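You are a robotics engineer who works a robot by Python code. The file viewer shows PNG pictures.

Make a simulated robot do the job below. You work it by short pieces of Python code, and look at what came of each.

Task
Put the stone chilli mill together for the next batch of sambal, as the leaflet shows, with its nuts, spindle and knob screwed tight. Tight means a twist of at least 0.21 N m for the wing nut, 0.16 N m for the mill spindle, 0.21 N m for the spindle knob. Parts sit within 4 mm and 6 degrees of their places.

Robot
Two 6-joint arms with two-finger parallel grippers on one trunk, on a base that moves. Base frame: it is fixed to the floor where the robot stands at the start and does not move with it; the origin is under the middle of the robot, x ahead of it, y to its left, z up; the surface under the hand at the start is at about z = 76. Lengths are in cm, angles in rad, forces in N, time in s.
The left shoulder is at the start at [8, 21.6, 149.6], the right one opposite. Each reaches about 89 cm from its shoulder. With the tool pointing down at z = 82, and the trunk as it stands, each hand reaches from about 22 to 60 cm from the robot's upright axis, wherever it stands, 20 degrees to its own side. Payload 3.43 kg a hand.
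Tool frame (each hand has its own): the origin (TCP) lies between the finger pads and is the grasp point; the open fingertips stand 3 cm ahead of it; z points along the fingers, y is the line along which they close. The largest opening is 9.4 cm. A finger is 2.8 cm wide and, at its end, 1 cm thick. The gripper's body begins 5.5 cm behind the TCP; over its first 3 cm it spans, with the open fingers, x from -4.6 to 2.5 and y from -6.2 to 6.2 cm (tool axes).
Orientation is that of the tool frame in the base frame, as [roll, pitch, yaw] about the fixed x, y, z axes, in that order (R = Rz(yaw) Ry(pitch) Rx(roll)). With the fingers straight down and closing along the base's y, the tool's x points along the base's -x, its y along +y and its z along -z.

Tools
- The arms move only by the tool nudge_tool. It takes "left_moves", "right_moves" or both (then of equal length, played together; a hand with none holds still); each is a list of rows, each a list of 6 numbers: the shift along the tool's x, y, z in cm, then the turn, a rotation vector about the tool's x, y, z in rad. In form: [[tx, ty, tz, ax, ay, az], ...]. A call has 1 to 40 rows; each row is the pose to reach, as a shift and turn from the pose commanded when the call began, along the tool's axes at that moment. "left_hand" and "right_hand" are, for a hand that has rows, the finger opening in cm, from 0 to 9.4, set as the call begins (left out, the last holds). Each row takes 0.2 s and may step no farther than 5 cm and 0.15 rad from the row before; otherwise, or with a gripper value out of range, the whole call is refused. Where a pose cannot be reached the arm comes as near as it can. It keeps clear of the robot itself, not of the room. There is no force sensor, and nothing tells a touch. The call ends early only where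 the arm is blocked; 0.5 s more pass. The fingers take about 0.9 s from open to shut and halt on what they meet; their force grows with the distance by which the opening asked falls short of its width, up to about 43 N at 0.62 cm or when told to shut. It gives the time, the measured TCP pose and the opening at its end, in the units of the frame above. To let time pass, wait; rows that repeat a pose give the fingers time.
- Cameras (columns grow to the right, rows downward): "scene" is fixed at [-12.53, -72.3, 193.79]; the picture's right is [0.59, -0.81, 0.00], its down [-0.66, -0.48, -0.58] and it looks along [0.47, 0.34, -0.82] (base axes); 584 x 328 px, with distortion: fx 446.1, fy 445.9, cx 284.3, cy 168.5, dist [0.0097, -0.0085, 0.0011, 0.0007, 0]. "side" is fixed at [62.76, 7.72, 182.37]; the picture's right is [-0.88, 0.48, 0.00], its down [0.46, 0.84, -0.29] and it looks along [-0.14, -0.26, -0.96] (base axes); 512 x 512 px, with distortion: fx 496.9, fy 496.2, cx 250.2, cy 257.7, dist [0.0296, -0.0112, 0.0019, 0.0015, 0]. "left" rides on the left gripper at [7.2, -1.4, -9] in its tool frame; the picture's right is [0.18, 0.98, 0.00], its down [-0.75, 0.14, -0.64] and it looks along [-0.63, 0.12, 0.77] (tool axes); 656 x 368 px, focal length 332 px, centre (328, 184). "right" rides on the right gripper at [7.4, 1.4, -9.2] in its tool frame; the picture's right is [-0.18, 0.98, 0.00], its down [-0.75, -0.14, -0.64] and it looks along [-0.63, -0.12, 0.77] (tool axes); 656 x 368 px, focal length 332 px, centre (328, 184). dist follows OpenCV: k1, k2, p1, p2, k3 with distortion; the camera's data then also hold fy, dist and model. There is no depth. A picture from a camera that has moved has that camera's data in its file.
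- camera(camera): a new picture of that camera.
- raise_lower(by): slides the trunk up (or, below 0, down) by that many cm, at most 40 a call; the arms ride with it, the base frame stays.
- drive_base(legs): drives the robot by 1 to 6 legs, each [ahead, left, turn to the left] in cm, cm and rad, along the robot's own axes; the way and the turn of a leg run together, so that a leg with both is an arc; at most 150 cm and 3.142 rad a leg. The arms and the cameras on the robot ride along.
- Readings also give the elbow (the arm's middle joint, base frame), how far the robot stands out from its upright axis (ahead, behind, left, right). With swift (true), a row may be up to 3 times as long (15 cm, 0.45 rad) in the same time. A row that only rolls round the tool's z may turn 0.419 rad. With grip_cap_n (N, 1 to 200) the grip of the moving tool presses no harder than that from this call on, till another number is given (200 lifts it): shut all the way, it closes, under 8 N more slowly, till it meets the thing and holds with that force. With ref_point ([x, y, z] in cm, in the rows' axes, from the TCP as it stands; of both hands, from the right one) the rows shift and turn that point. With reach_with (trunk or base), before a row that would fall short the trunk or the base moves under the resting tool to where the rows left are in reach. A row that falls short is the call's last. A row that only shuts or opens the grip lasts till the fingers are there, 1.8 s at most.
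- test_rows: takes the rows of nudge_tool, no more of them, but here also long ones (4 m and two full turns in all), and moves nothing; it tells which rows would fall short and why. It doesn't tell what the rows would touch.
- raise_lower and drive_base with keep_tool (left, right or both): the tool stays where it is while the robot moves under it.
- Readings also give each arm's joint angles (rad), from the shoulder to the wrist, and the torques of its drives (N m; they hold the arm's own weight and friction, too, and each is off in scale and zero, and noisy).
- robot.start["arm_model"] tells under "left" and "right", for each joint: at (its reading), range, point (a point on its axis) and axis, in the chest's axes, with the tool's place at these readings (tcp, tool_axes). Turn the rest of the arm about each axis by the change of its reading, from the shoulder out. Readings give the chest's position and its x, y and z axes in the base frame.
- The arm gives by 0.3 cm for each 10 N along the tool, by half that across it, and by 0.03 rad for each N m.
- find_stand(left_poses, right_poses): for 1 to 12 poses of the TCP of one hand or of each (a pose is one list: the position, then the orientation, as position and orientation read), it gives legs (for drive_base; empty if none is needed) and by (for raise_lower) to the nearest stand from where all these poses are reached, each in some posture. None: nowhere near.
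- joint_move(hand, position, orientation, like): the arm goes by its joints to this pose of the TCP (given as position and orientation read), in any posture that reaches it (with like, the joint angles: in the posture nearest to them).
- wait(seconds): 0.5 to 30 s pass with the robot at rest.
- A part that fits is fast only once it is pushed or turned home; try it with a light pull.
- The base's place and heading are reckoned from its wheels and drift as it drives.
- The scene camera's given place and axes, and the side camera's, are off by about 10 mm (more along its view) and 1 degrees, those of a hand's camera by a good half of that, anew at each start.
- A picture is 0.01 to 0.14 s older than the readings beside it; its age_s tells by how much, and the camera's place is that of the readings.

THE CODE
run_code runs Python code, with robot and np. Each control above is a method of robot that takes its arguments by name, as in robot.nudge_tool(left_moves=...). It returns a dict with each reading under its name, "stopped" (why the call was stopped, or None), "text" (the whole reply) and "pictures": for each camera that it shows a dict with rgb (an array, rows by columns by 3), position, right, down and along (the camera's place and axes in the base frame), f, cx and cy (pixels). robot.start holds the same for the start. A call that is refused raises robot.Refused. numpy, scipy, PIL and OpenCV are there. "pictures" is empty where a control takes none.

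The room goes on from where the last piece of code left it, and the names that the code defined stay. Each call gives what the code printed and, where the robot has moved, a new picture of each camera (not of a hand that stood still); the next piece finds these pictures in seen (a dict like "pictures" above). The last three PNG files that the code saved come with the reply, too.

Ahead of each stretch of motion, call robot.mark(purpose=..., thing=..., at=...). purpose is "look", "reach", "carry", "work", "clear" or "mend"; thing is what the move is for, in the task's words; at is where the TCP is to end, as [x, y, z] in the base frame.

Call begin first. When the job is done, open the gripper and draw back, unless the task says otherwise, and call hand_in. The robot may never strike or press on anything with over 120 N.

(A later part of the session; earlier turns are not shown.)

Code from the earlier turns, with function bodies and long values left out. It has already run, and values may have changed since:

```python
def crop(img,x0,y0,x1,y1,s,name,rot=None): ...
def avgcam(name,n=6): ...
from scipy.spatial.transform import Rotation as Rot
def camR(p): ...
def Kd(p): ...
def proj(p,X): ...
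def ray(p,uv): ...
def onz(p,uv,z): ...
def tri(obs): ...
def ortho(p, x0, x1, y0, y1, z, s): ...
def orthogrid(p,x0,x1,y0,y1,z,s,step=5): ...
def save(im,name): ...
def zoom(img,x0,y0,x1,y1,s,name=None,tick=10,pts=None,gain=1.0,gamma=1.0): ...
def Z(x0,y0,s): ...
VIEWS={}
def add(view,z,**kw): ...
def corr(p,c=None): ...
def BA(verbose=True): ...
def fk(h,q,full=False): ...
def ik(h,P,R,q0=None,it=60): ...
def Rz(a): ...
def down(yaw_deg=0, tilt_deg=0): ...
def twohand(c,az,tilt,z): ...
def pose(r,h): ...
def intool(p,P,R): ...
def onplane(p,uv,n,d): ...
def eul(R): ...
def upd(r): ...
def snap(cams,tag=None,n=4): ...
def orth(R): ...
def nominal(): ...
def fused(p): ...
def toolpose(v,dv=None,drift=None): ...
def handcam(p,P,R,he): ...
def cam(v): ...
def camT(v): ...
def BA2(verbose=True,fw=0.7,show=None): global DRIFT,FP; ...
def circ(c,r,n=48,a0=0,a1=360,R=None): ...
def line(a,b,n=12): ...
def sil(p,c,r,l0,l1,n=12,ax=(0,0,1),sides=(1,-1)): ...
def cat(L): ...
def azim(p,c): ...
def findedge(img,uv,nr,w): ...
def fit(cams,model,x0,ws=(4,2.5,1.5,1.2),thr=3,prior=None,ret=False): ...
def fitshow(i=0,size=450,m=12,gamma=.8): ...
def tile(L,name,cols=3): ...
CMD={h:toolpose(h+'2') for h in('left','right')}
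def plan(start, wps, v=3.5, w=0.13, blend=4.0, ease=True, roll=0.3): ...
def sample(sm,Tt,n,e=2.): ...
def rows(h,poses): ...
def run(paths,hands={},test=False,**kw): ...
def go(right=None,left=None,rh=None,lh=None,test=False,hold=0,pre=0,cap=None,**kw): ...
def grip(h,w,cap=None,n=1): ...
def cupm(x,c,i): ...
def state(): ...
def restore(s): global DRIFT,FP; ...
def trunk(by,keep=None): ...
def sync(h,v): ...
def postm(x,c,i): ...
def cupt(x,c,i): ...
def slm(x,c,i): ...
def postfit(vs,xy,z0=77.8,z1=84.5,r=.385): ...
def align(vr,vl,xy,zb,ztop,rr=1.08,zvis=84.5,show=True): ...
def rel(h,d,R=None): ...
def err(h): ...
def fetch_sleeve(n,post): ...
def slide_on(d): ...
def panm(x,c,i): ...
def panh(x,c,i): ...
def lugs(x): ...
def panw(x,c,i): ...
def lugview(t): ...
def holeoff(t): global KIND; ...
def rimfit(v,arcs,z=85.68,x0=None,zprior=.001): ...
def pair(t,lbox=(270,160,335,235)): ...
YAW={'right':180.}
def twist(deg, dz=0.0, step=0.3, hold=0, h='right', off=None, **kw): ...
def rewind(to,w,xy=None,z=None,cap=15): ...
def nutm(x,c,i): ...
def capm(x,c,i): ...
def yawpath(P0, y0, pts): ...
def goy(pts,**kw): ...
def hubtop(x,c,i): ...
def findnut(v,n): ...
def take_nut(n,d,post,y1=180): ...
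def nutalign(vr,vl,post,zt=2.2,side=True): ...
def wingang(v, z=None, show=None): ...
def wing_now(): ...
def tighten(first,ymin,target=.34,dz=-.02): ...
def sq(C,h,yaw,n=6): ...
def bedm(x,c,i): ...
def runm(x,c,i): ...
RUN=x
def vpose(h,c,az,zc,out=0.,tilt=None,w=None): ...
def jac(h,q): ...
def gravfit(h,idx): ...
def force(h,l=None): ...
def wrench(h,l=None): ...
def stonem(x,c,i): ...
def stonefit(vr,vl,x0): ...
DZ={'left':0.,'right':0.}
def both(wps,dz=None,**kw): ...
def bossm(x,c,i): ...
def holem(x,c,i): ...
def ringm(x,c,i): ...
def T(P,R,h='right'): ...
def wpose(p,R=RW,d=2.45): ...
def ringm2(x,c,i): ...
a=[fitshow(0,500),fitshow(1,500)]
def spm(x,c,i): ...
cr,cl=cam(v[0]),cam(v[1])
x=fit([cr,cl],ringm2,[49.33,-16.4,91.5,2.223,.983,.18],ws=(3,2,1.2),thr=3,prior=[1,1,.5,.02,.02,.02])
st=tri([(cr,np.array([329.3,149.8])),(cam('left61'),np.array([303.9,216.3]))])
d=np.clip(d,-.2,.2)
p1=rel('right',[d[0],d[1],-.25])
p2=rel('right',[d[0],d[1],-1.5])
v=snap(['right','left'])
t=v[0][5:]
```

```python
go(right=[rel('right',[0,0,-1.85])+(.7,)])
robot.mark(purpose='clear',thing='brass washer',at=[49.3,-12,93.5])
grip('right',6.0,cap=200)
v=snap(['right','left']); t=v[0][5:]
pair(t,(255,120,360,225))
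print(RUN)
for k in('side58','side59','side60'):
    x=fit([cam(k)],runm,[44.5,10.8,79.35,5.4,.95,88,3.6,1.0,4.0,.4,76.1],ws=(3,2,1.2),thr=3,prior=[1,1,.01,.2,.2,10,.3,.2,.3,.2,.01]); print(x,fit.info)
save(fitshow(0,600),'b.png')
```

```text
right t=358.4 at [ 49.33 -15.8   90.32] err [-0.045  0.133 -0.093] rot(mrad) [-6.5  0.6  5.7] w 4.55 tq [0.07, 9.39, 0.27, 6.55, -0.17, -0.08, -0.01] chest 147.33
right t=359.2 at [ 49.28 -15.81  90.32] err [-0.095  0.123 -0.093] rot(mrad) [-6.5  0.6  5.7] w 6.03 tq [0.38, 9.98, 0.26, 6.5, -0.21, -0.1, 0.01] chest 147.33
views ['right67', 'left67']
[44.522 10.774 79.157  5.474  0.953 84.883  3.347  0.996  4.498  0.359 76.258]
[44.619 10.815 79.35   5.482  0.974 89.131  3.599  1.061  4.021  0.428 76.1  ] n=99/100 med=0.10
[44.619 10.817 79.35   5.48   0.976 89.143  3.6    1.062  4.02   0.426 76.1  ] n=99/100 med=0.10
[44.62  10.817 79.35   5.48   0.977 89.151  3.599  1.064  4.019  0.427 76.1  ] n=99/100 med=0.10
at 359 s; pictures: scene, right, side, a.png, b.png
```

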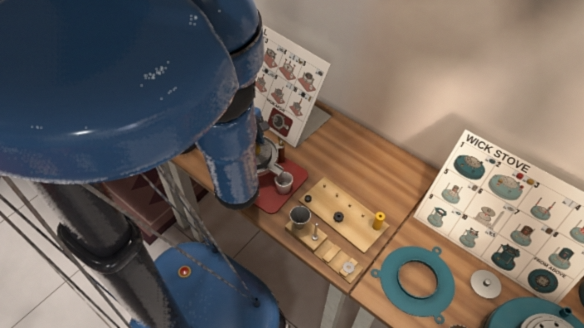

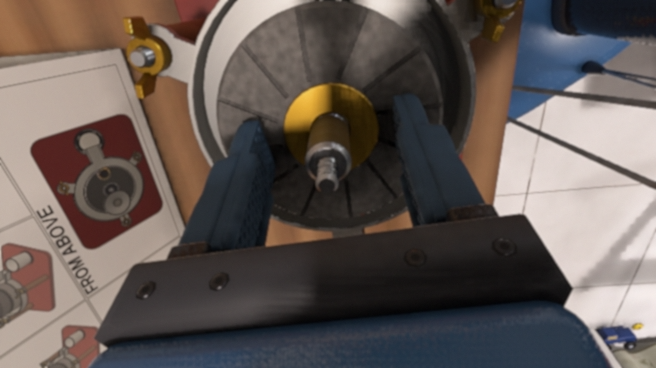

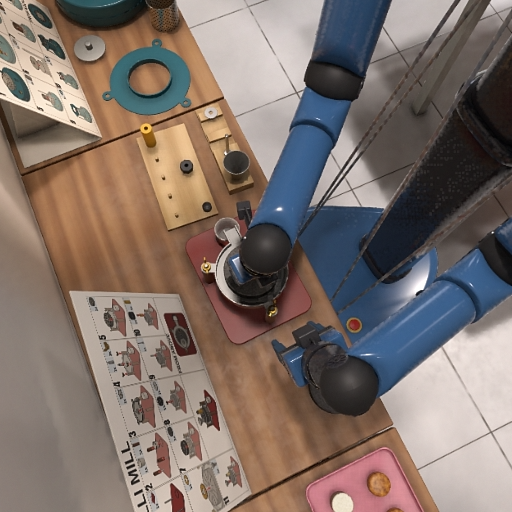

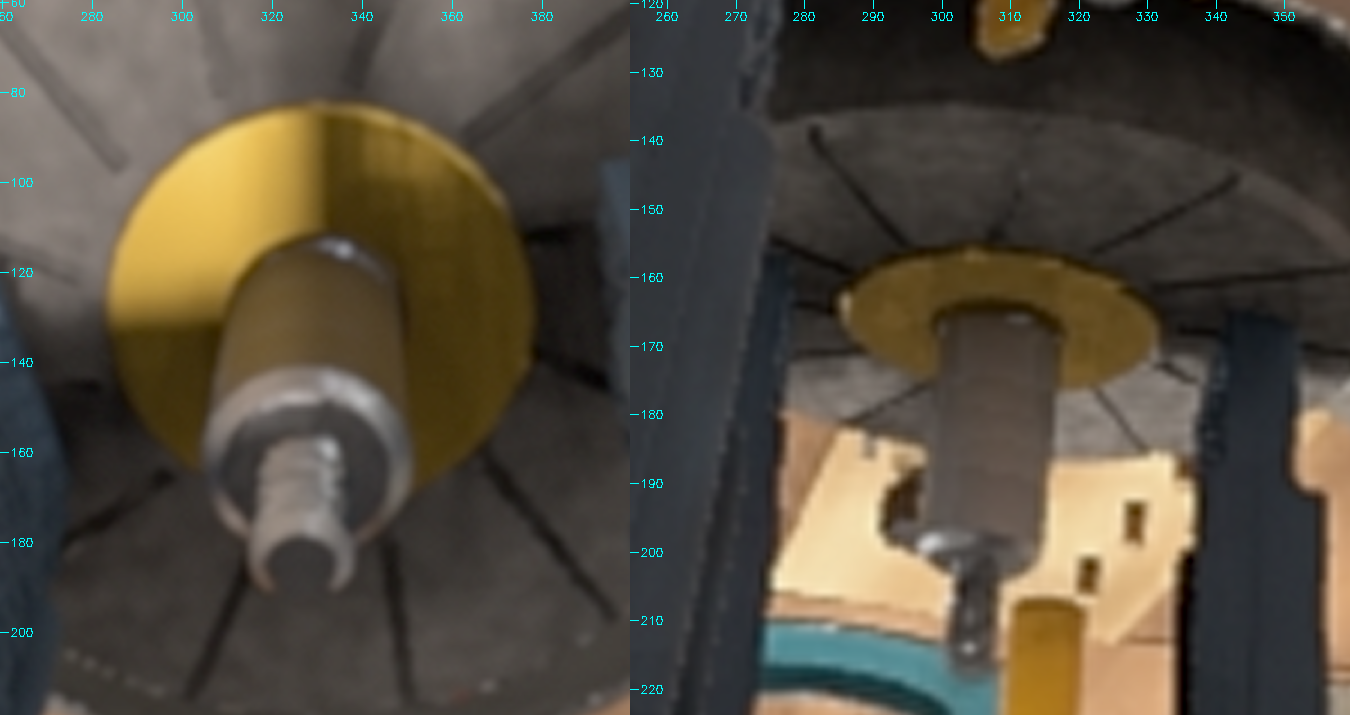

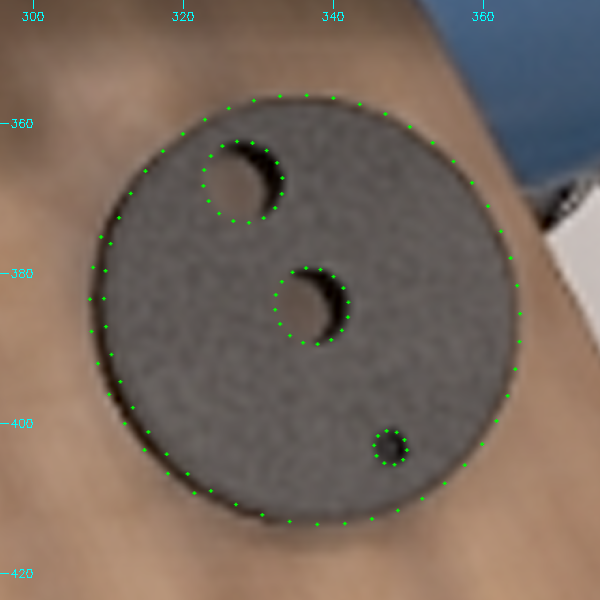

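```python
def runtop(x,c,i):
    u=np.array([np.cos(np.radians(x[4])),np.sin(np.radians(x[4])),0])
    return cat([circ(x[:3],x[3],16),circ(x[:3]-u*x[5],x[6],16),circ(x[:3]+u*x[7],x[8],10)])
x=fit([cam('left56'),cam('right56'),cam('side58')],runtop,[44.6,10.8,79.35,.96,89,3.6,1.03,4.0,.42],ws=(6,3,2,1.2),thr=3,prior=[1,1,1,.2,10,.3,.2,.3,.2]); print(x,fit.info)
tile([fitshow(i,450) for i in range(3)],'a.png')
RC=np.array([44.58,10.8])
hov=lambda h,z,o:vpose(h,RC,0,z,o)
R_=[((49.3,-12.5,93.6),down(90,-6)),((45.5,1.,93),down(90,4)),hov('right',85,1.3),hov('right',81.5,1.0)+(2.,)]
L_=[((48,9,96),down(-90,20)),((45,17,92),down(-90,10)),hov('left',85,1.3),hov('left',81.5,1.0)+(2.,)]
go(right=R_+[hov('right',77.8,.6),hov('right',77.8,-.7),hov('right',90,-.7)],left=L_+[hov('left',77.8,.6),hov('left',77.8,-.7),hov('left',90,-.7)],test=True)
```

```text
[44.512 10.83  79.377  0.947 88.359  3.6    1.007  3.991  0.44 ] n=123/126 med=0.19
16 rows: right hand would fall short: row 9, 10, 11, 12, 13, 14, 15, 16 (row 9: the arm would meet the robot's body; short by 2.4 cm and 0.017 rad; no clear posture reaches the last pose from here; it does with the base 0.0 cm ahead and 10.0 to the left; it does with the tool turned by [0.524, 0.0, 0.0] rad about the base axes; with reach_with the robot looks for a place from which the rows are in reach)
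at 359 s; pictures: scene, side, a.png
```

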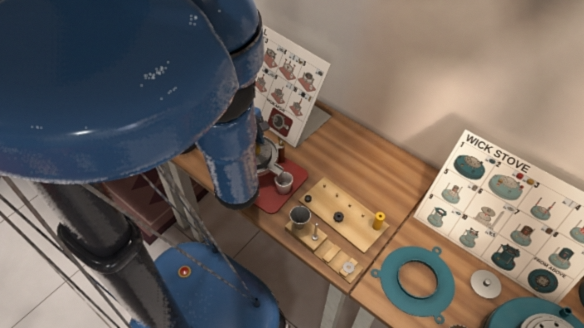

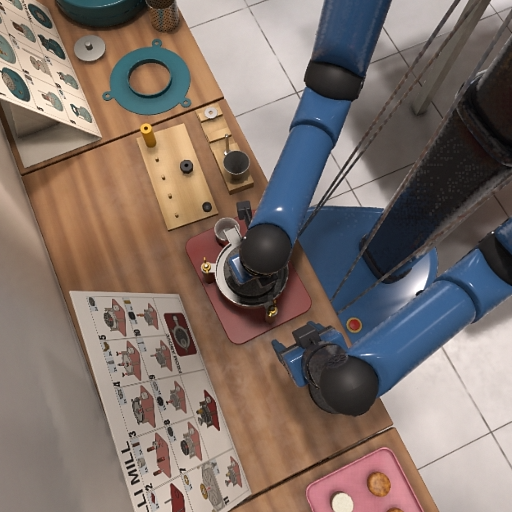

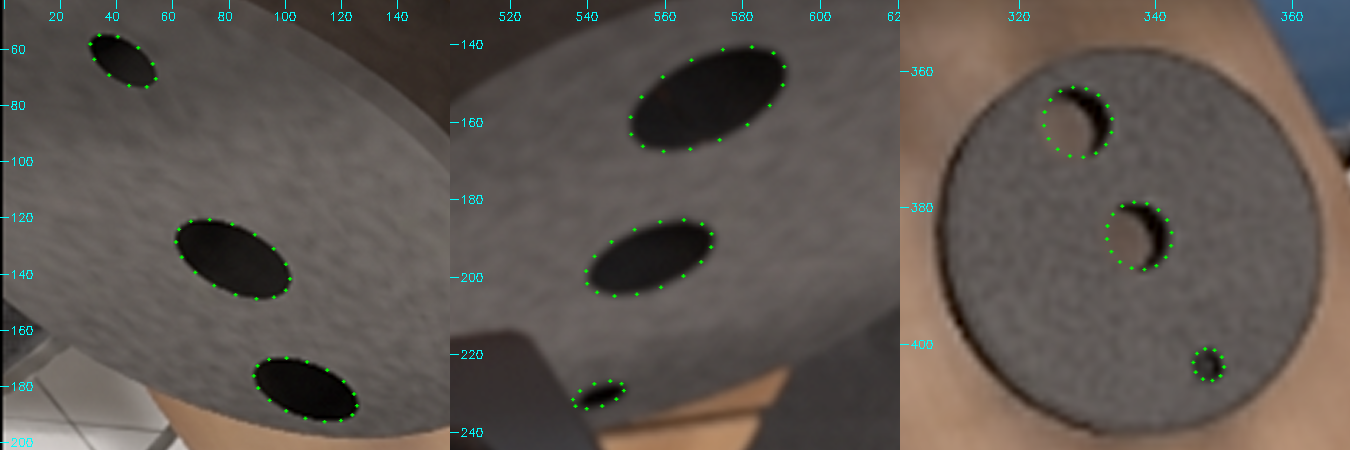

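```python
RC=np.array([44.52,10.82])
for az in(20,35,50,65):
    for tl in (8,14):
        hv=lambda h,z,o:vpose(h,RC,az,z,o,tilt=tl)
        paths={'right':[((49.3,-12.5,93.6),down(90,-6)),hv('right',88,1.3),hv('right',77.8,.6),hv('right',77.8,-.7),hv('right',88,-.7)],
               'left':[((48,9,96),down(-90,20)),hv('left',88,1.3),hv('left',77.8,.6),hv('left',77.8,-.7),hv('left',88,-.7)]}
        print(az,tl,robot.test_rows(**{h+'_moves':rows(h,p) for h,p in paths.items()})['text'][:330])
```

```text
20 8 left hand would fall short: row 2, 3, 4, 5 (row 2: the arm would meet the robot's body; short by 1.4 cm and 0.052 rad; the last pose is in reach with the trunk moved by -5.0 cm; with reach_with the robot looks for a place from which the rows are in reach)
20 14 left hand would fall short: row 2, 3, 4, 5 (row 2: the arm would meet the robot's body; short by 2.1 cm and 0.052 rad; no clear posture reaches the last pose from here; it does with the base 0.0 cm ahead and 10.0 to the left; it does with the tool turned by [-0.087, 0.244, -0.07] rad about the base axes; with reach_with the robo
35 8 left hand would fall short: row 2, 3, 4, 5 (row 2: the arm would meet the robot's body; short by 4.5 cm and 0.227 rad; no clear posture reaches the last pose from here; it does with the base 0.0 cm ahead and 10.0 to the left; it does with the tool turned by [-0.157, 0.209, -0.035] rad about the base axes; with reach_with the rob
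35 14 left hand would fall short: row 2, 3, 4, 5 (row 2: the arm would meet the robot's body; short by 5.6 cm and 0.262 rad; no clear posture reaches the last pose from here; it does with the base 0.0 cm ahead and 10.0 to the left; it does with the tool turned by [-0.14, 0.209, -0.07] rad about the base axes; with reach_with the robot
50 8 left hand would fall short: row 2, 3, 4, 5 (row 2: the arm would meet the robot's body; short by 6.1 cm and 0.436 rad; no clear posture reaches the last pose from here; it does with the base 0.0 cm ahead and 10.0 to the left; it does with the tool turned by [-0.017, 0.262, -0.017] rad about the base axes; with reach_with the rob
50 14 left hand would fall short: row 2, 3, 4, 5 (row 2: the arm would meet the robot's body; short by 7.2 cm and 0.489 rad; no clear posture reaches the last pose from here; it does with the base 0.0 cm ahead and 10.0 to the left; it does with the tool turned by [0.175, 0.192, 0.0] rad about the base axes; with reach_with the robot l
65 8 left hand would fall short: row 2, 3, 4, 5 (row 2: the arm would meet the robot's body; short by 6.8 cm and 0.611 rad; no clear posture reaches the last pose from here; it does with the base 7.1 cm ahead and 7.1 to the left; it does with the tool turned by [-0.087, 0.244, -0.017] rad about the base axes; with reach_with the robo
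65 14 left hand would fall short: row 2, 3, 4, 5 (row 2: the arm would meet the robot's body; short by 7.9 cm and 0.698 rad; no clear posture reaches the last pose from here; it does with the base 0.0 cm ahead and 10.0 to the left; it does with the tool turned by [0.105, 0.244, 0.0] rad about the base axes; with reach_with the robot l
at 359 s; pictures: scene, side
```

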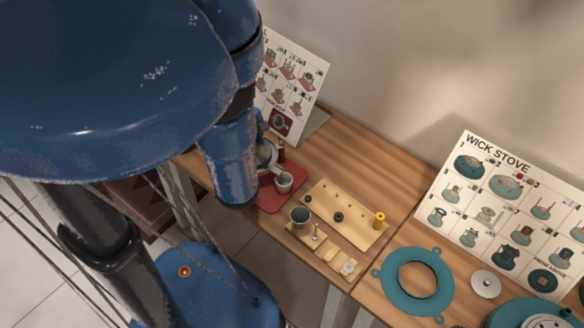

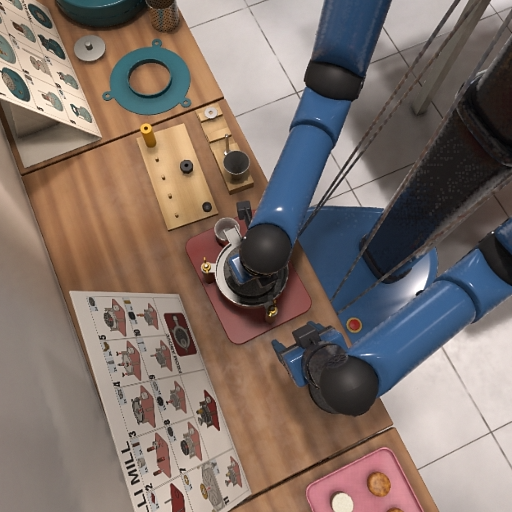

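```python
def ok2(az,c=RC,zs=(88,77.8,84,90),tl=8):
    hv=lambda h,z,o:vpose(h,c,az,z,o,tilt=tl)
    paths={'right':[((49.3,-12.5,93.6),down(90,-6))]+[hv('right',z,o) for z in zs for o in(1.,-.7)],
           'left':[((48,9,96),down(-90,20))]+[hv('left',z,o) for z in zs for o in(1.,-.7)]}
    t=robot.test_rows(**{h+'_moves':rows(h,p) for h,p in paths.items()})['text']
    import re
    return re.findall(r'(left|right) hand would fall short: (row [\d, ]+)\(row \d+: ([^;]+); (short by [\d.]+)',t) or 'OK'
for az in(0,3,6,9,12,15,18): print(az,ok2(az))
```

```text
0 [('right', 'row 2, 3, 4, 5, 6, 7, 8, 9 ', "the arm would meet the robot's body", 'short by 0.5')]
3 [('right', 'row 3, 4, 5, 6, 7, 8, 9 ', "the arm would meet the robot's body", 'short by 1.4')]
6 [('right', 'row 3, 4, 5, 6, 7, 8, 9 ', "the arm would meet the robot's body", 'short by 0.8')]
9 [('right', 'row 3, 5, 7, 9 ', "the arm would meet the robot's body", 'short by 0.3')]
12 OK
15 OK
18 [('left', 'row 2, 8, 9 ', "the arm would meet the robot's body", 'short by 0.5')]
at 359 s; pictures: scene, side
```

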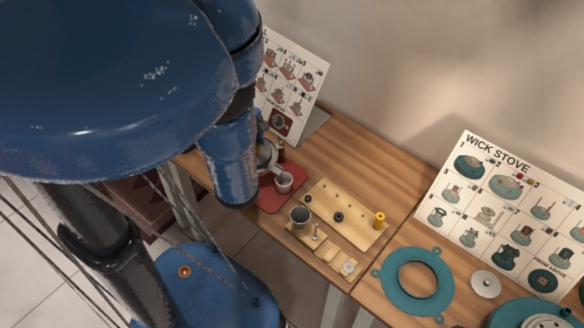

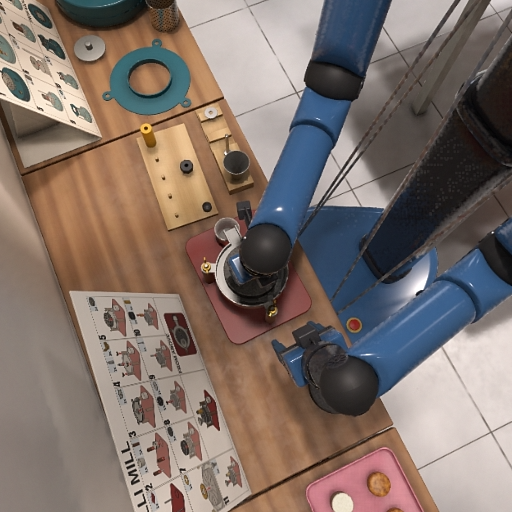

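```python
AZ=14.
hov=lambda h,z,o:vpose(h,RC,AZ,z,o)
R_=[((49.3,-12.5,93.6),down(92,-6)),((47,1.,93),down(101,4)),hov('right',85,.9),hov('right',81.3,.7)+(2.,)]
L_=[((48,9,96),down(-86,20)),((44.5,16.5,92),down(-79,10)),hov('left',85,.9),hov('left',81.3,.7)+(2.,)]
r=go(right=R_,left=L_,test=True)
if 'every row' in r['text']:
    robot.mark(purpose='reach',thing='runner stone',at=vpose('right',RC,AZ,77.8,0)[0].round(1).tolist())
    go(right=R_,left=L_); DZ.update(left=0,right=0); YAW['right']=104
    v=snap(['left','right','side'])
    x=fit([cam(v[0]),cam(v[1])],runtop,[*RC,79.37,.95,88.4,3.6,1.01,4.0,.43],ws=(6,3,2,1.2),thr=3,prior=[1,1,1,.2,10,.3,.2,.3,.2]); print(x,fit.info)
    tile([fitshow(i,600,m=40,gamma=.6) for i in range(2)],'a.png')
```

```text
11 rows: every row is in reach
left t=361.9 at [42.71 17.69 83.98] err [-0.096 -0.004 -0.1  ] rot(mrad) [ 0.2 -6.7  0.8] w 5.99 tq [0.12, 3.21, 0.26, 6.7, 0.08, -0.03, 0.02] chest 147.33
right t=361.9 at [46.07  3.94 84.03] err [-0.164 -0.006 -0.05 ] rot(mrad) [-2.9  0.9  2.7] w 6.03 tq [0.45, 14.75, 0.2, 6.43, 0.04, 0.12, 0.03] chest 147.33
views ['left68', 'right68', 'side68']
[44.505 10.837 79.394  0.928 89.176  3.606  1.003  3.986  0.424] n=83/84 med=0.20
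at 362 s; pictures: scene, right, left, side, a.png
```

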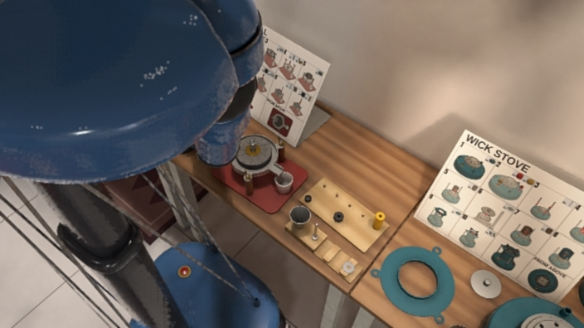

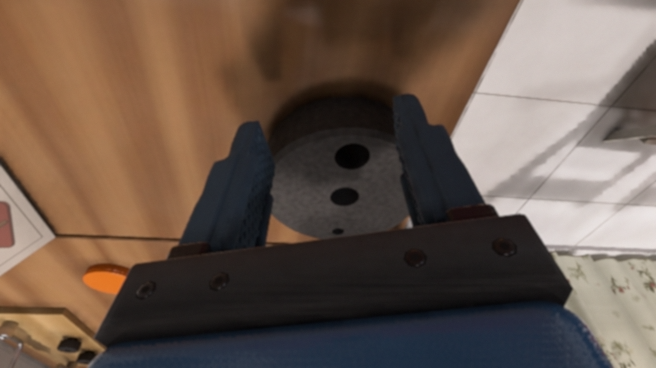

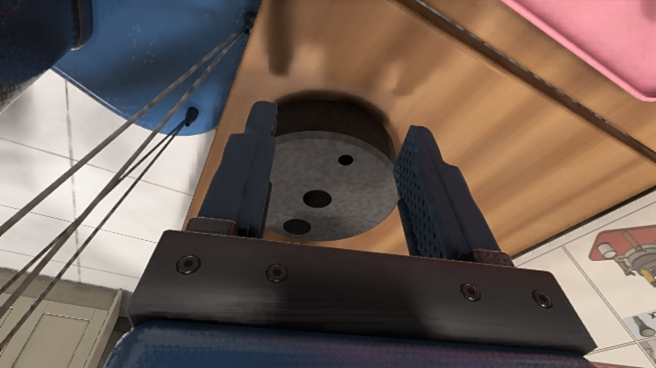

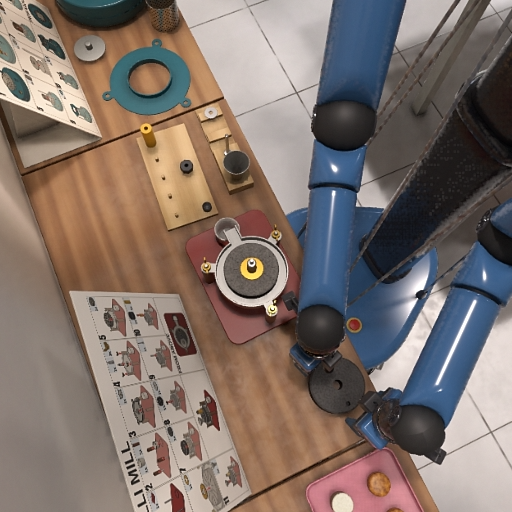

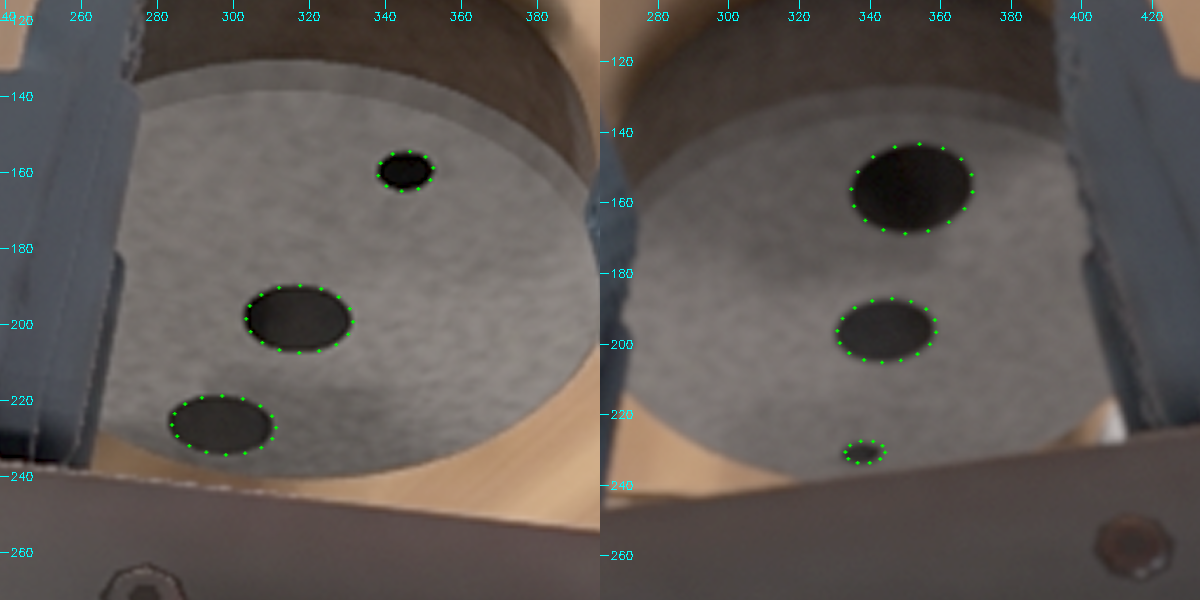

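```python
RC=np.array([44.6,10.85])
wp=[(RC,AZ,78.2,.55,1.3),(RC,AZ,78.2,-.75,.3)]
r=both(wp+[(RC,AZ,82,-.75)],test=True,blend=.3)
if 'every row' in r['text']:
    both(wp,blend=.3)
    v=snap(['left','right'])
    def runh(x,c,i):
        R=Rot.from_rotvec([x[3],x[4],0]).as_matrix(); C=x[:3]; a=azim(c,C); u=R@np.array([np.cos(np.radians(x[5])),np.sin(np.radians(x[5])),0])
        hole=circ(C+u*3.99,.425,10,R=R) if np.cos(np.radians(a-x[5]))>0 else circ(C-u*3.6,1.005,16,R=R)
        return cat([circ(C,.935,12,a-100,a+100,R),hole,circ(C,x[6],12,a-24,a+24,R),circ(C-R@[0,0,x[7]],5.5,12,a-24,a+24,R)])
    def runfit(v,x0,pr=(.05,.05)):
        x=fit([cam(v[0]),cam(v[1])],runh,x0,ws=(4,2,1.2,1.),thr=1.5,prior=[1,1,1,.1,.1,5,*pr]); print('runner',x,fit.info); tile([fitshow(i,600,m=25,gamma=.55) for i in(0,1)],'a.png'); return x
    x=runfit(v,[44.52,10.84,79.39,0,0,89,5.22,3.25],(.2,.3))
```

```text
10 rows: every row is in reach
left t=363.9 at [43.02 16.91 80.99] err [-0.217  0.593  0.01 ] rot(mrad) [ 25.    1.3 -20.6] w 6.04 tq [-6.82, 1.19, -0.08, 5.66, 4.94, -1.26, 0.73] chest 147.34
right t=363.9 at [46.01  4.78 80.89] err [ 0.047 -0.603 -0.09 ] rot(mrad) [-28.6  -3.5   5.9] w 6.06 tq [-11.0, 21.98, 0.54, 7.42, 2.92, 4.11, 0.13] chest 147.34
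   F [  7.1 -20.1   1.1] [ -2.7  24.7 -17.2]
views ['left69', 'right69']
runner [44.446 10.789 79.49  -0.001 -0.002 89.567  5.191  3.314] n=86/98 med=0.14
at 364 s; pictures: scene, right, left, side, a.png
```

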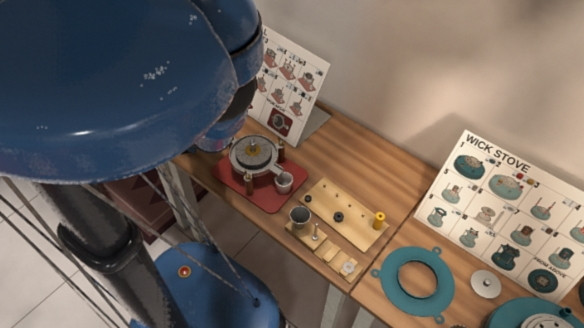

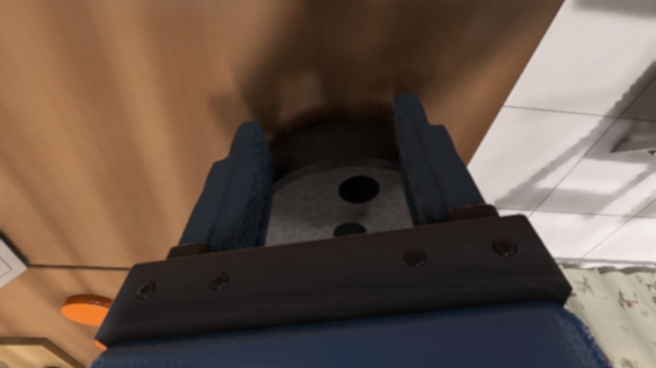

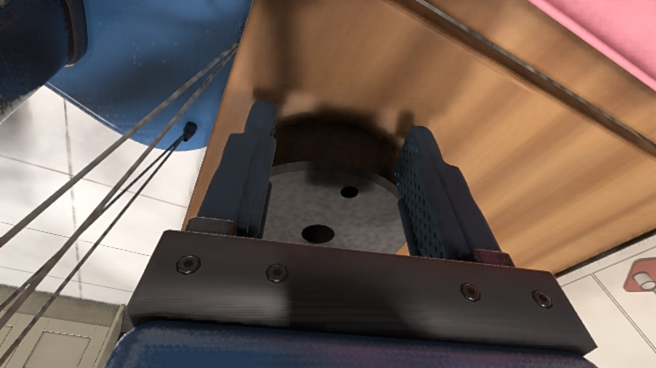

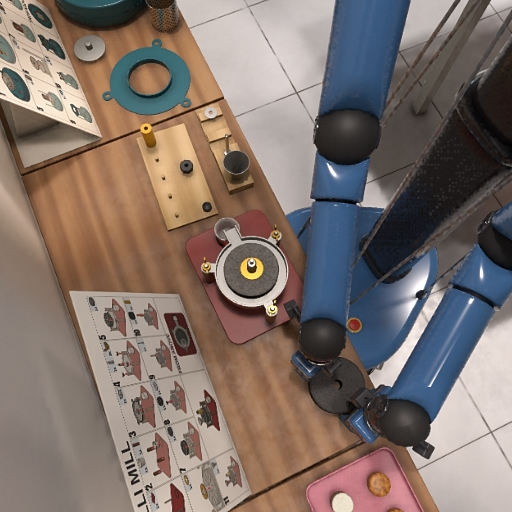

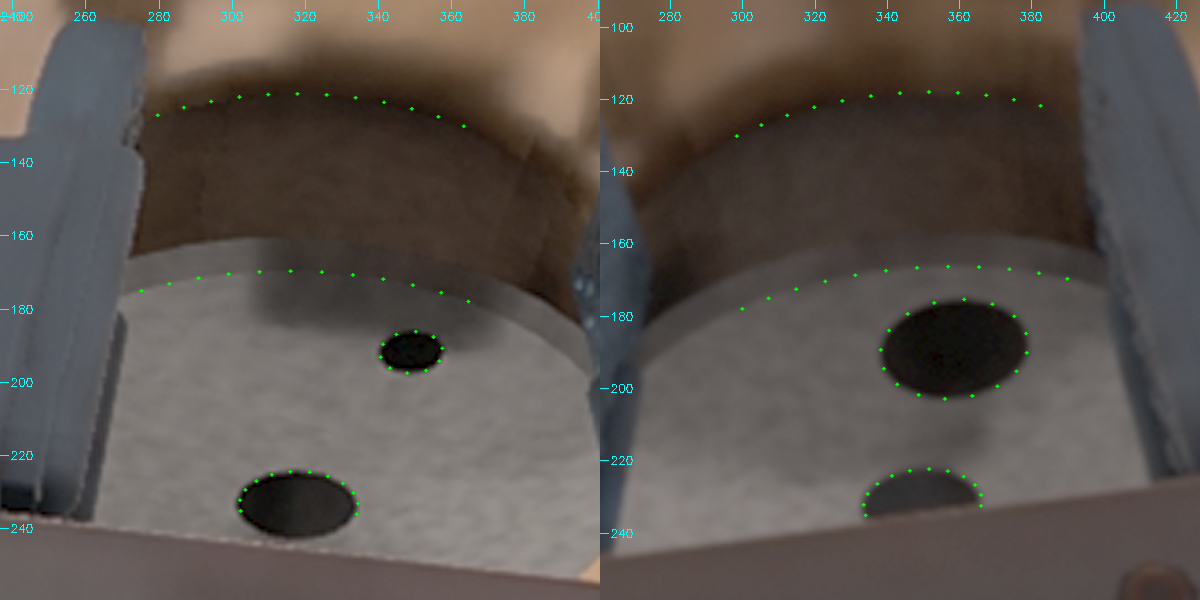

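```python
C7=np.array([49.40,-16.43])
wp=[(RC+[.1,-.1],AZ,81.5,-.75,.9),(RC+[2,-2],11,91.5,-.75),(RC+.5*(C7-RC),6,95.4,-.75),(C7,0,95.4,-.75)]
r=both(wp,v=1.6,test=True)
if 'every row' in r['text']:
    robot.mark(purpose='carry',thing='runner stone',at=vpose('right',C7,0,89.2,-.75)[0].round(1).tolist())
    both(wp[:1])
    v=snap(['left','right']); x=runfit(v,[44.55,10.7,82.55,0,0,89.5,5.19,3.3])
```

```text
29 rows: every row is in reach
left t=365.5 at [43.07 16.73 84.28] err [-0.267  0.513 -0.   ] rot(mrad) [ 24.5   3.2 -17.8] w 6.04 tq [-6.04, 3.79, -0.04, 6.61, 4.63, -0.66, 0.79] chest 147.34
right t=365.5 at [45.99  4.55 83.74] err [-0.073 -0.733 -0.54 ] rot(mrad) [-37.8  -3.8   6.1] w 6.1 tq [-8.63, 24.53, 0.31, 10.61, 3.05, 3.46, 0.08] chest 147.34
   F [  8.3 -17.4   1.4] [-3.7 20.3 -1.5]
views ['left70', 'right70']
runner [44.475 10.569 82.481  0.038  0.014 89.14   5.189  3.263] n=97/98 med=0.08
at 365 s; pictures: scene, right, left, side, a.png
```

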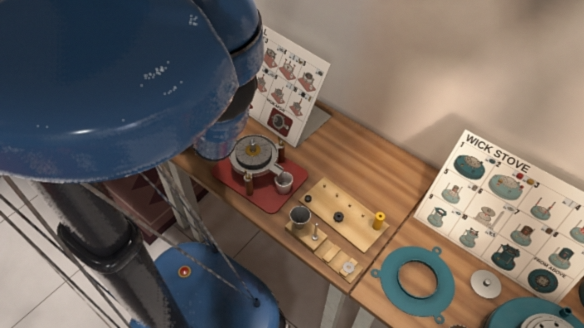

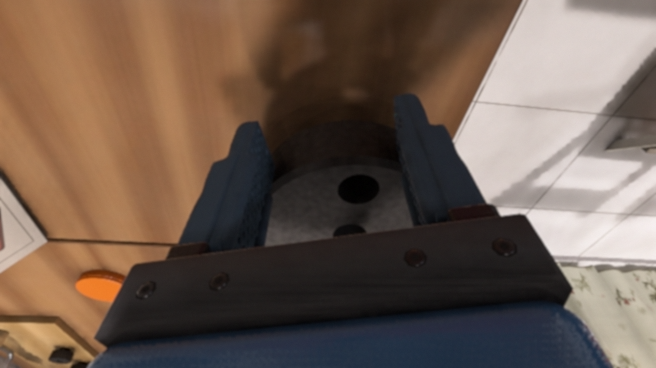

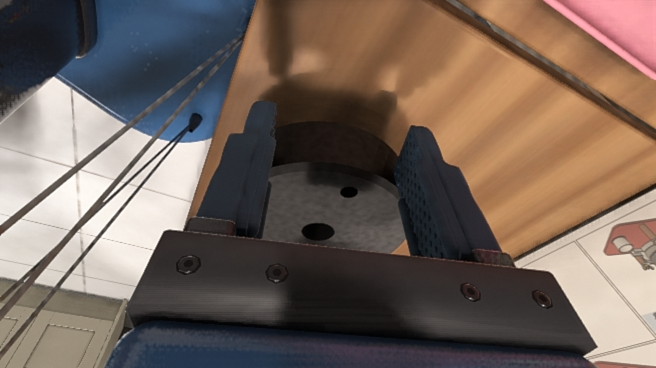

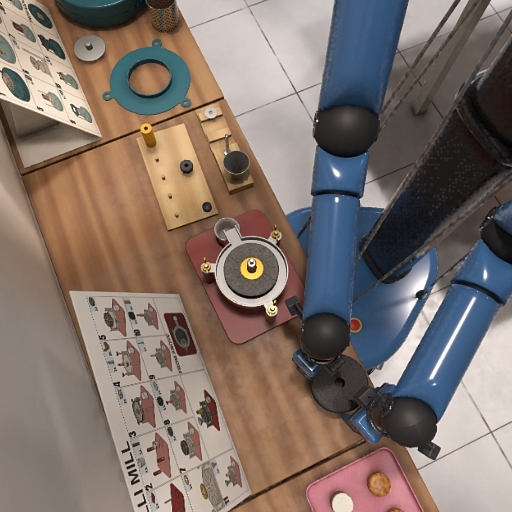

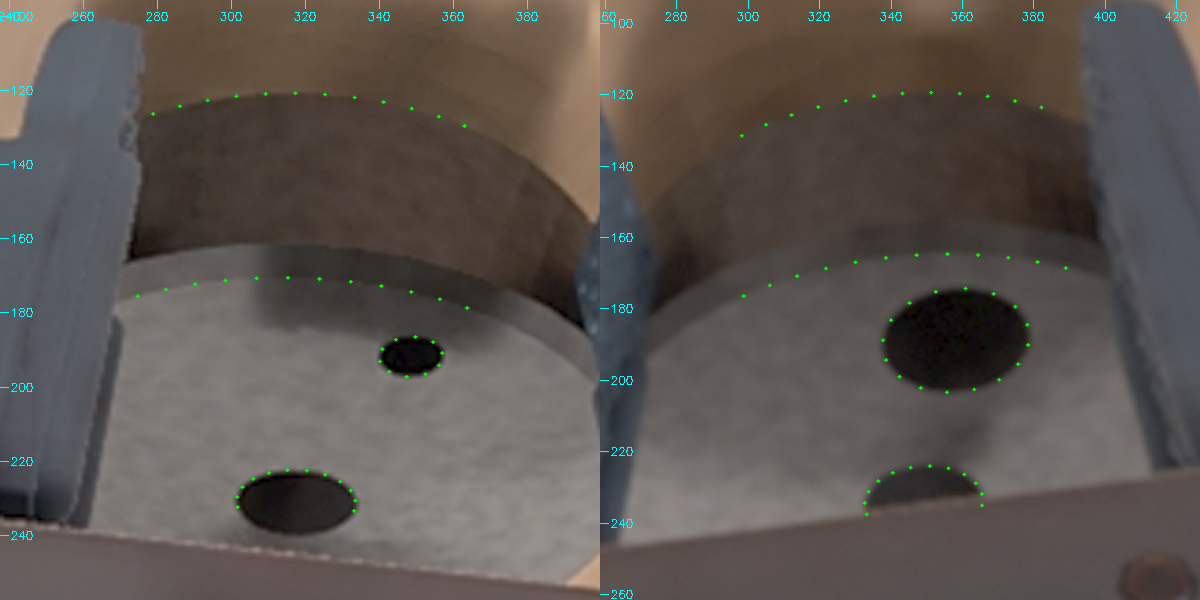

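```python
C7=np.array([49.45,-16.40])
wp=[(RC+[2,-2],11,91.5,-.75),(RC+.5*(C7-RC),6,95.7,-.75),(C7,0,95.7,-.75),(C7,0,95.0,-.75,.5)]
r=both(wp,v=1.6,dz={'right':.1},test=True,blend=3)
if 'every row' in r['text']:
    both(wp,v=1.6,dz={'right':.1},blend=3)
    v=snap(['left','right','side']); x=runfit(v,[49.35,-16.45,96.05,0,0,75.5,5.19,3.26],(.02,.02))
    save(zoom(VIEWS[v[2]]['rgb'],190,210,310,330,6,None,gamma=.7),'b.png')
```

```text
27 rows: every row is in reach
left t=371.1 at [ 49.17 -10.    97.6 ] err [-0.28   0.766 -0.18 ] rot(mrad) [34.6  1.6 -1. ] w 6.04 tq [-8.5, 14.23, -0.15, 9.77, 4.52, 3.06, 0.36] chest 147.34
right t=371.1 at [ 49.23 -22.62  97.59] err [-0.22  -0.586 -0.29 ] rot(mrad) [-33.7   8.4  10.8] w 6.1 tq [-6.66, 13.89, 0.31, 8.31, 3.44, 3.59, 0.36] chest 147.34
   F [  2.2 -23.8   1.8] [ 6.9 20.9 -0.8]
views ['left71', 'right71', 'side71']
runner [ 49.278 -16.281  95.886  -0.031   0.046  76.107   5.201   3.296] n=87/98 med=0.15
at 371 s; pictures: scene, right, left, side, a.png, b.png
```

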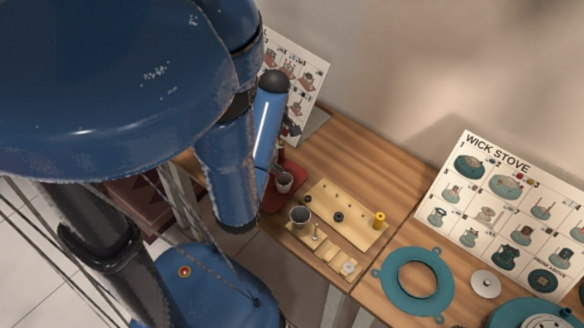

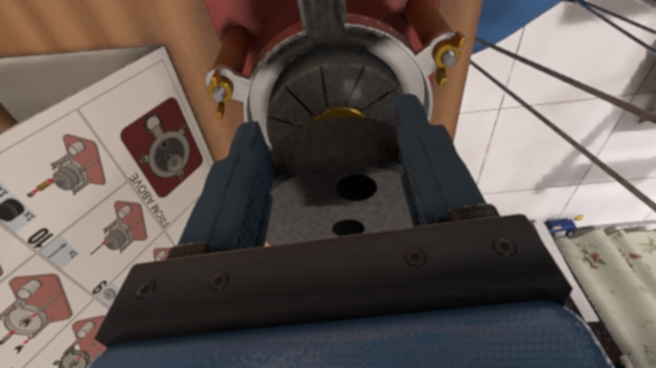

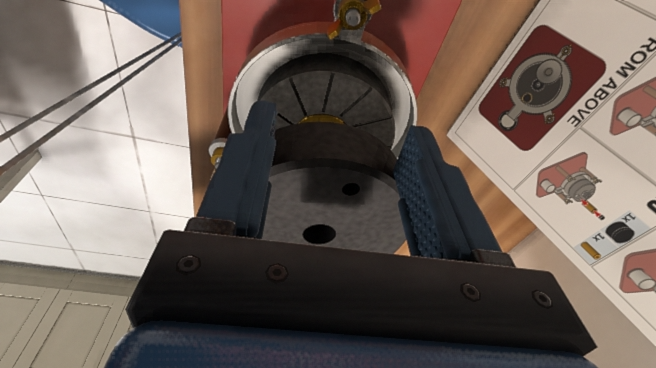

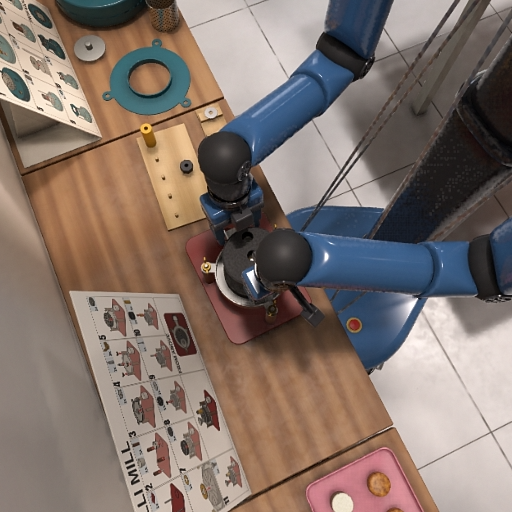

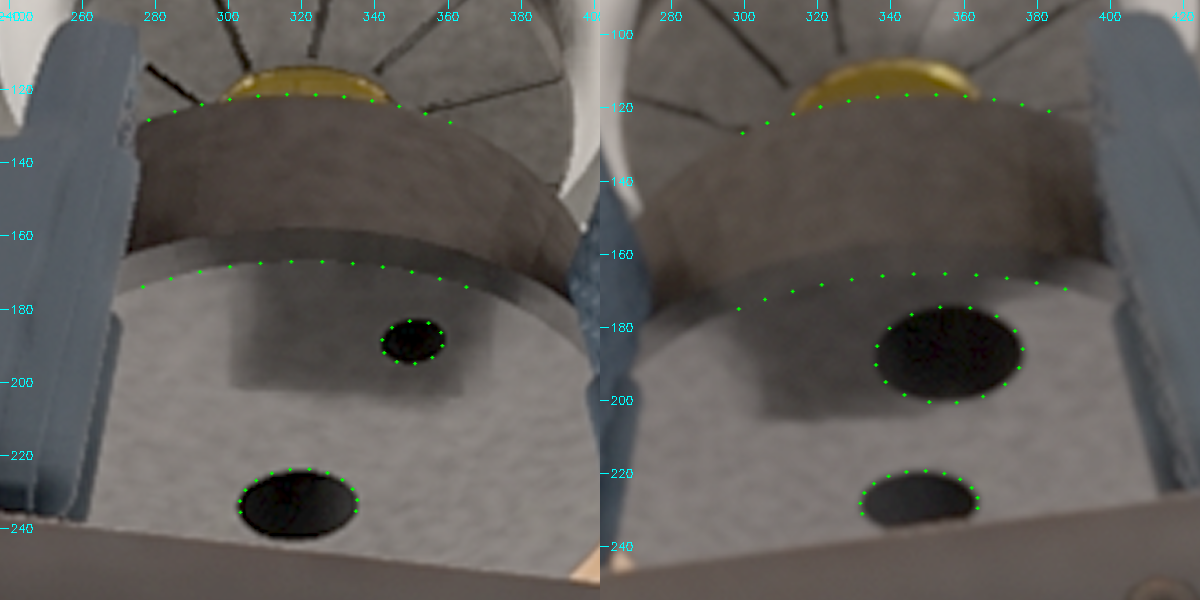

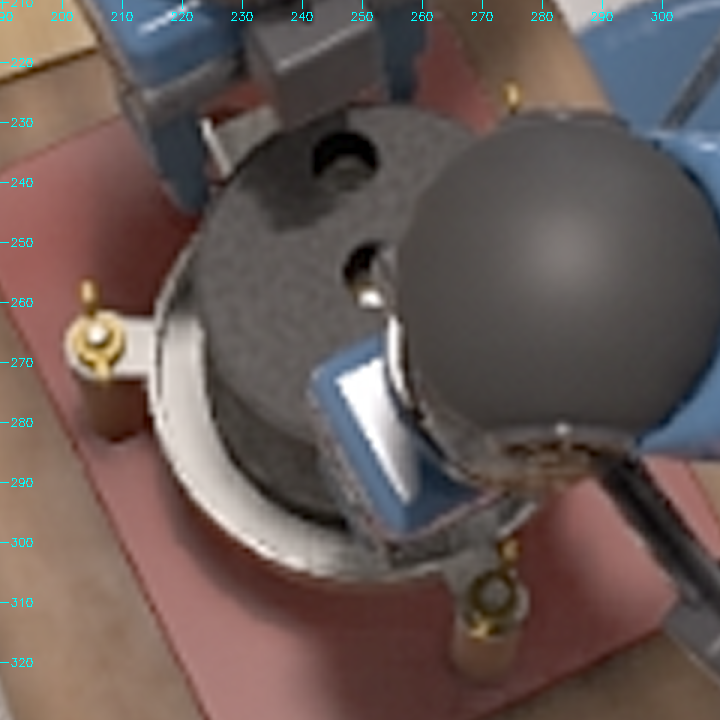

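```python
def runh(x,c,i):
    R=Rot.from_rotvec([x[3],x[4],0]).as_matrix(); C=x[:3]; a=azim(c,C); u=R@np.array([np.cos(np.radians(x[5])),np.sin(np.radians(x[5])),0])
    hole=circ(C+u*3.99,.425,10,R=R) if np.cos(np.radians(a-x[5]))>0 else circ(C-u*3.6,1.005,16,R=R)
    lo,hi=(-48,24) if c['cam']=='left' else (-24,42)
    return cat([circ(C,.935,14,a-110,a+110,R),hole,circ(C,x[6],16,a+lo,a+hi,R),circ(C-R@[0,0,.3],x[8],16,a+lo,a+hi,R),circ(C-R@[0,0,x[7]],x[8],16,a+lo,a+hi,R)])
def runfit(v,x0,pr=(.02,.02,.02),show=True):
    x0=list(x0)+[5.19,3.26,5.49][len(x0)-6:]
    x=fit([cam(v[0]),cam(v[1])],runh,x0,ws=(3,2,1.2,1.),thr=1.5,prior=[1,1,1,.1,.1,5,*pr]); print('runner',x,fit.info,'eye bottom',x[:3]-Rot.from_rotvec([x[3],x[4],0]).apply([0,0,x[7]]))
    if show: tile([fitshow(i,650,m=15,gamma=.55) for i in(0,1)],'a.png')
    return x
runfit(['left69','right69'],[44.446,10.789,79.49,0,0,89.5],show=False)
runfit(['left70','right70'],[44.475,10.569,82.481,0.038,0.014,89.14],show=False)
x=runfit(['left71','right71'],[49.278,-16.281,95.886,-0.031,0.046,76.1])
def wm(x,c,i):
    a=azim(c,x[:3]); return circ([x[0],x[1],x[2]],2.23,14,a-42,a+42)
print('washer',fit([cam('left71'),cam('right71')],wm,[49.32,-16.45,87.0],ws=(3,2,1.2),thr=3),fit.info)
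print(tri([(cam('right67'),np.array([326.3,185.3])),(cam('left61'),np.array([303.9,216.3]))]))
```

```text
runner [44.444 10.776 79.49  -0.003 -0.001 89.573  5.189  3.256  5.49 ] n=135/150 med=0.17 eye bottom [44.449 10.765 76.235]
runner [44.475 10.57  82.481  0.039  0.013 89.139  5.189  3.267  5.49 ] n=145/150 med=0.09 eye bottom [44.432 10.696 79.217]
runner [ 49.274 -16.282  95.884  -0.033   0.05   76.162   5.212   3.281   5.507] n=142/150 med=0.13 eye bottom [ 49.11  -16.389  92.608]
washer [ 49.208 -16.407  86.883] n=28/28 med=0.13
(array([ 49.343, -16.408,  92.295]), [[-0.6, 0.1], [-0.2, -0.1]])
at 371 s; pictures: a.png
```

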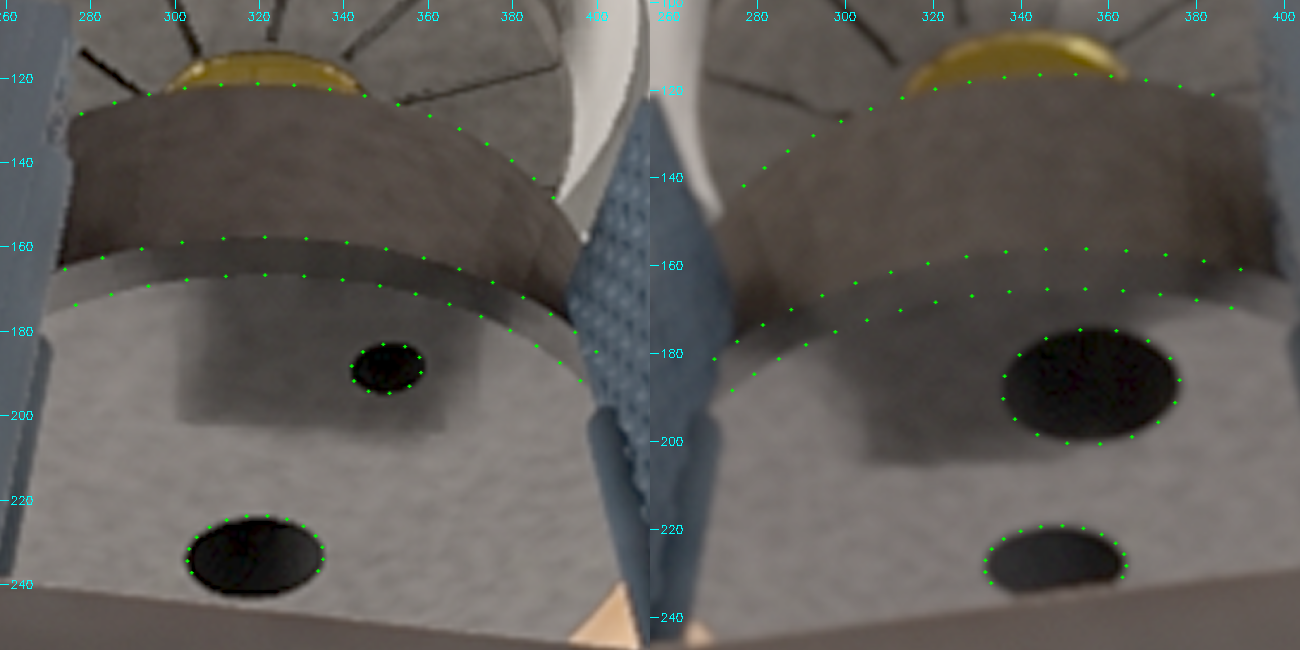

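```python
def rigid(steps,about,**kw):
    W={}
    for h in('left','right'):
        P,R=CMD[h]; W[h]=[]
        for d,rv,vv in steps:
            Q=Rot.from_rotvec(rv).as_matrix(); W[h].append((np.array(about)+Q@(P-about)+d,Q@R,vv))
    r=go(**W,**kw)
    if not kw.get('test'): print('   F',force('left').round(1),force('right').round(1))
    return r
eb=np.array([49.11,-16.39,92.61]); rv=np.array([.033,-.05,0])*.95
st=[([.14,-.04,-1.2],rv,.4)]
r=rigid(st,eb,test=True)
if 'every row' in r['text']:
    rigid(st,eb)
    v=snap(['left','right','side']); x=runfit(v,[49.27,-16.43,94.68,0,0,76.1])
    print('washer',fit([cam(v[0]),cam(v[1])],wm,[49.21,-16.41,86.88],ws=(3,2,1.2),thr=3),fit.info)
    save(zoom(VIEWS[v[2]]['rgb'],190,210,310,330,6,None,gamma=.7),'b.png')
```

```text
6 rows: every row is in reach
left t=372.6 at [ 49.29 -10.34  96.56] err [-0.05   0.631 -0.204] rot(mrad) [29.2  7.9 -2.7] w 6.09 tq [-8.33, 14.45, -0.45, 10.43, 4.38, 3.41, 0.23] chest 147.27
right t=372.6 at [ 49.36 -22.85  96.17] err [ 0.016 -0.613 -0.341] rot(mrad) [-36.9  10.1   6. ] w 6.09 tq [-7.59, 11.84, 0.11, 9.27, 3.78, 3.33, 0.18] chest 147.27
   F [  3.2 -23.7   2.1] [ 5.5 21.1  0.8]
views ['left72', 'right72', 'side72']
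runner [ 49.387 -16.506  94.673   0.017   0.012  75.911   5.206   3.287   5.501] n=139/150 med=0.15 eye bottom [ 49.348 -16.451  91.387]
washer [ 49.312 -16.429  86.685] n=12/28 med=0.12
at 373 s; pictures: scene, right, left, side, a.png, b.png
```

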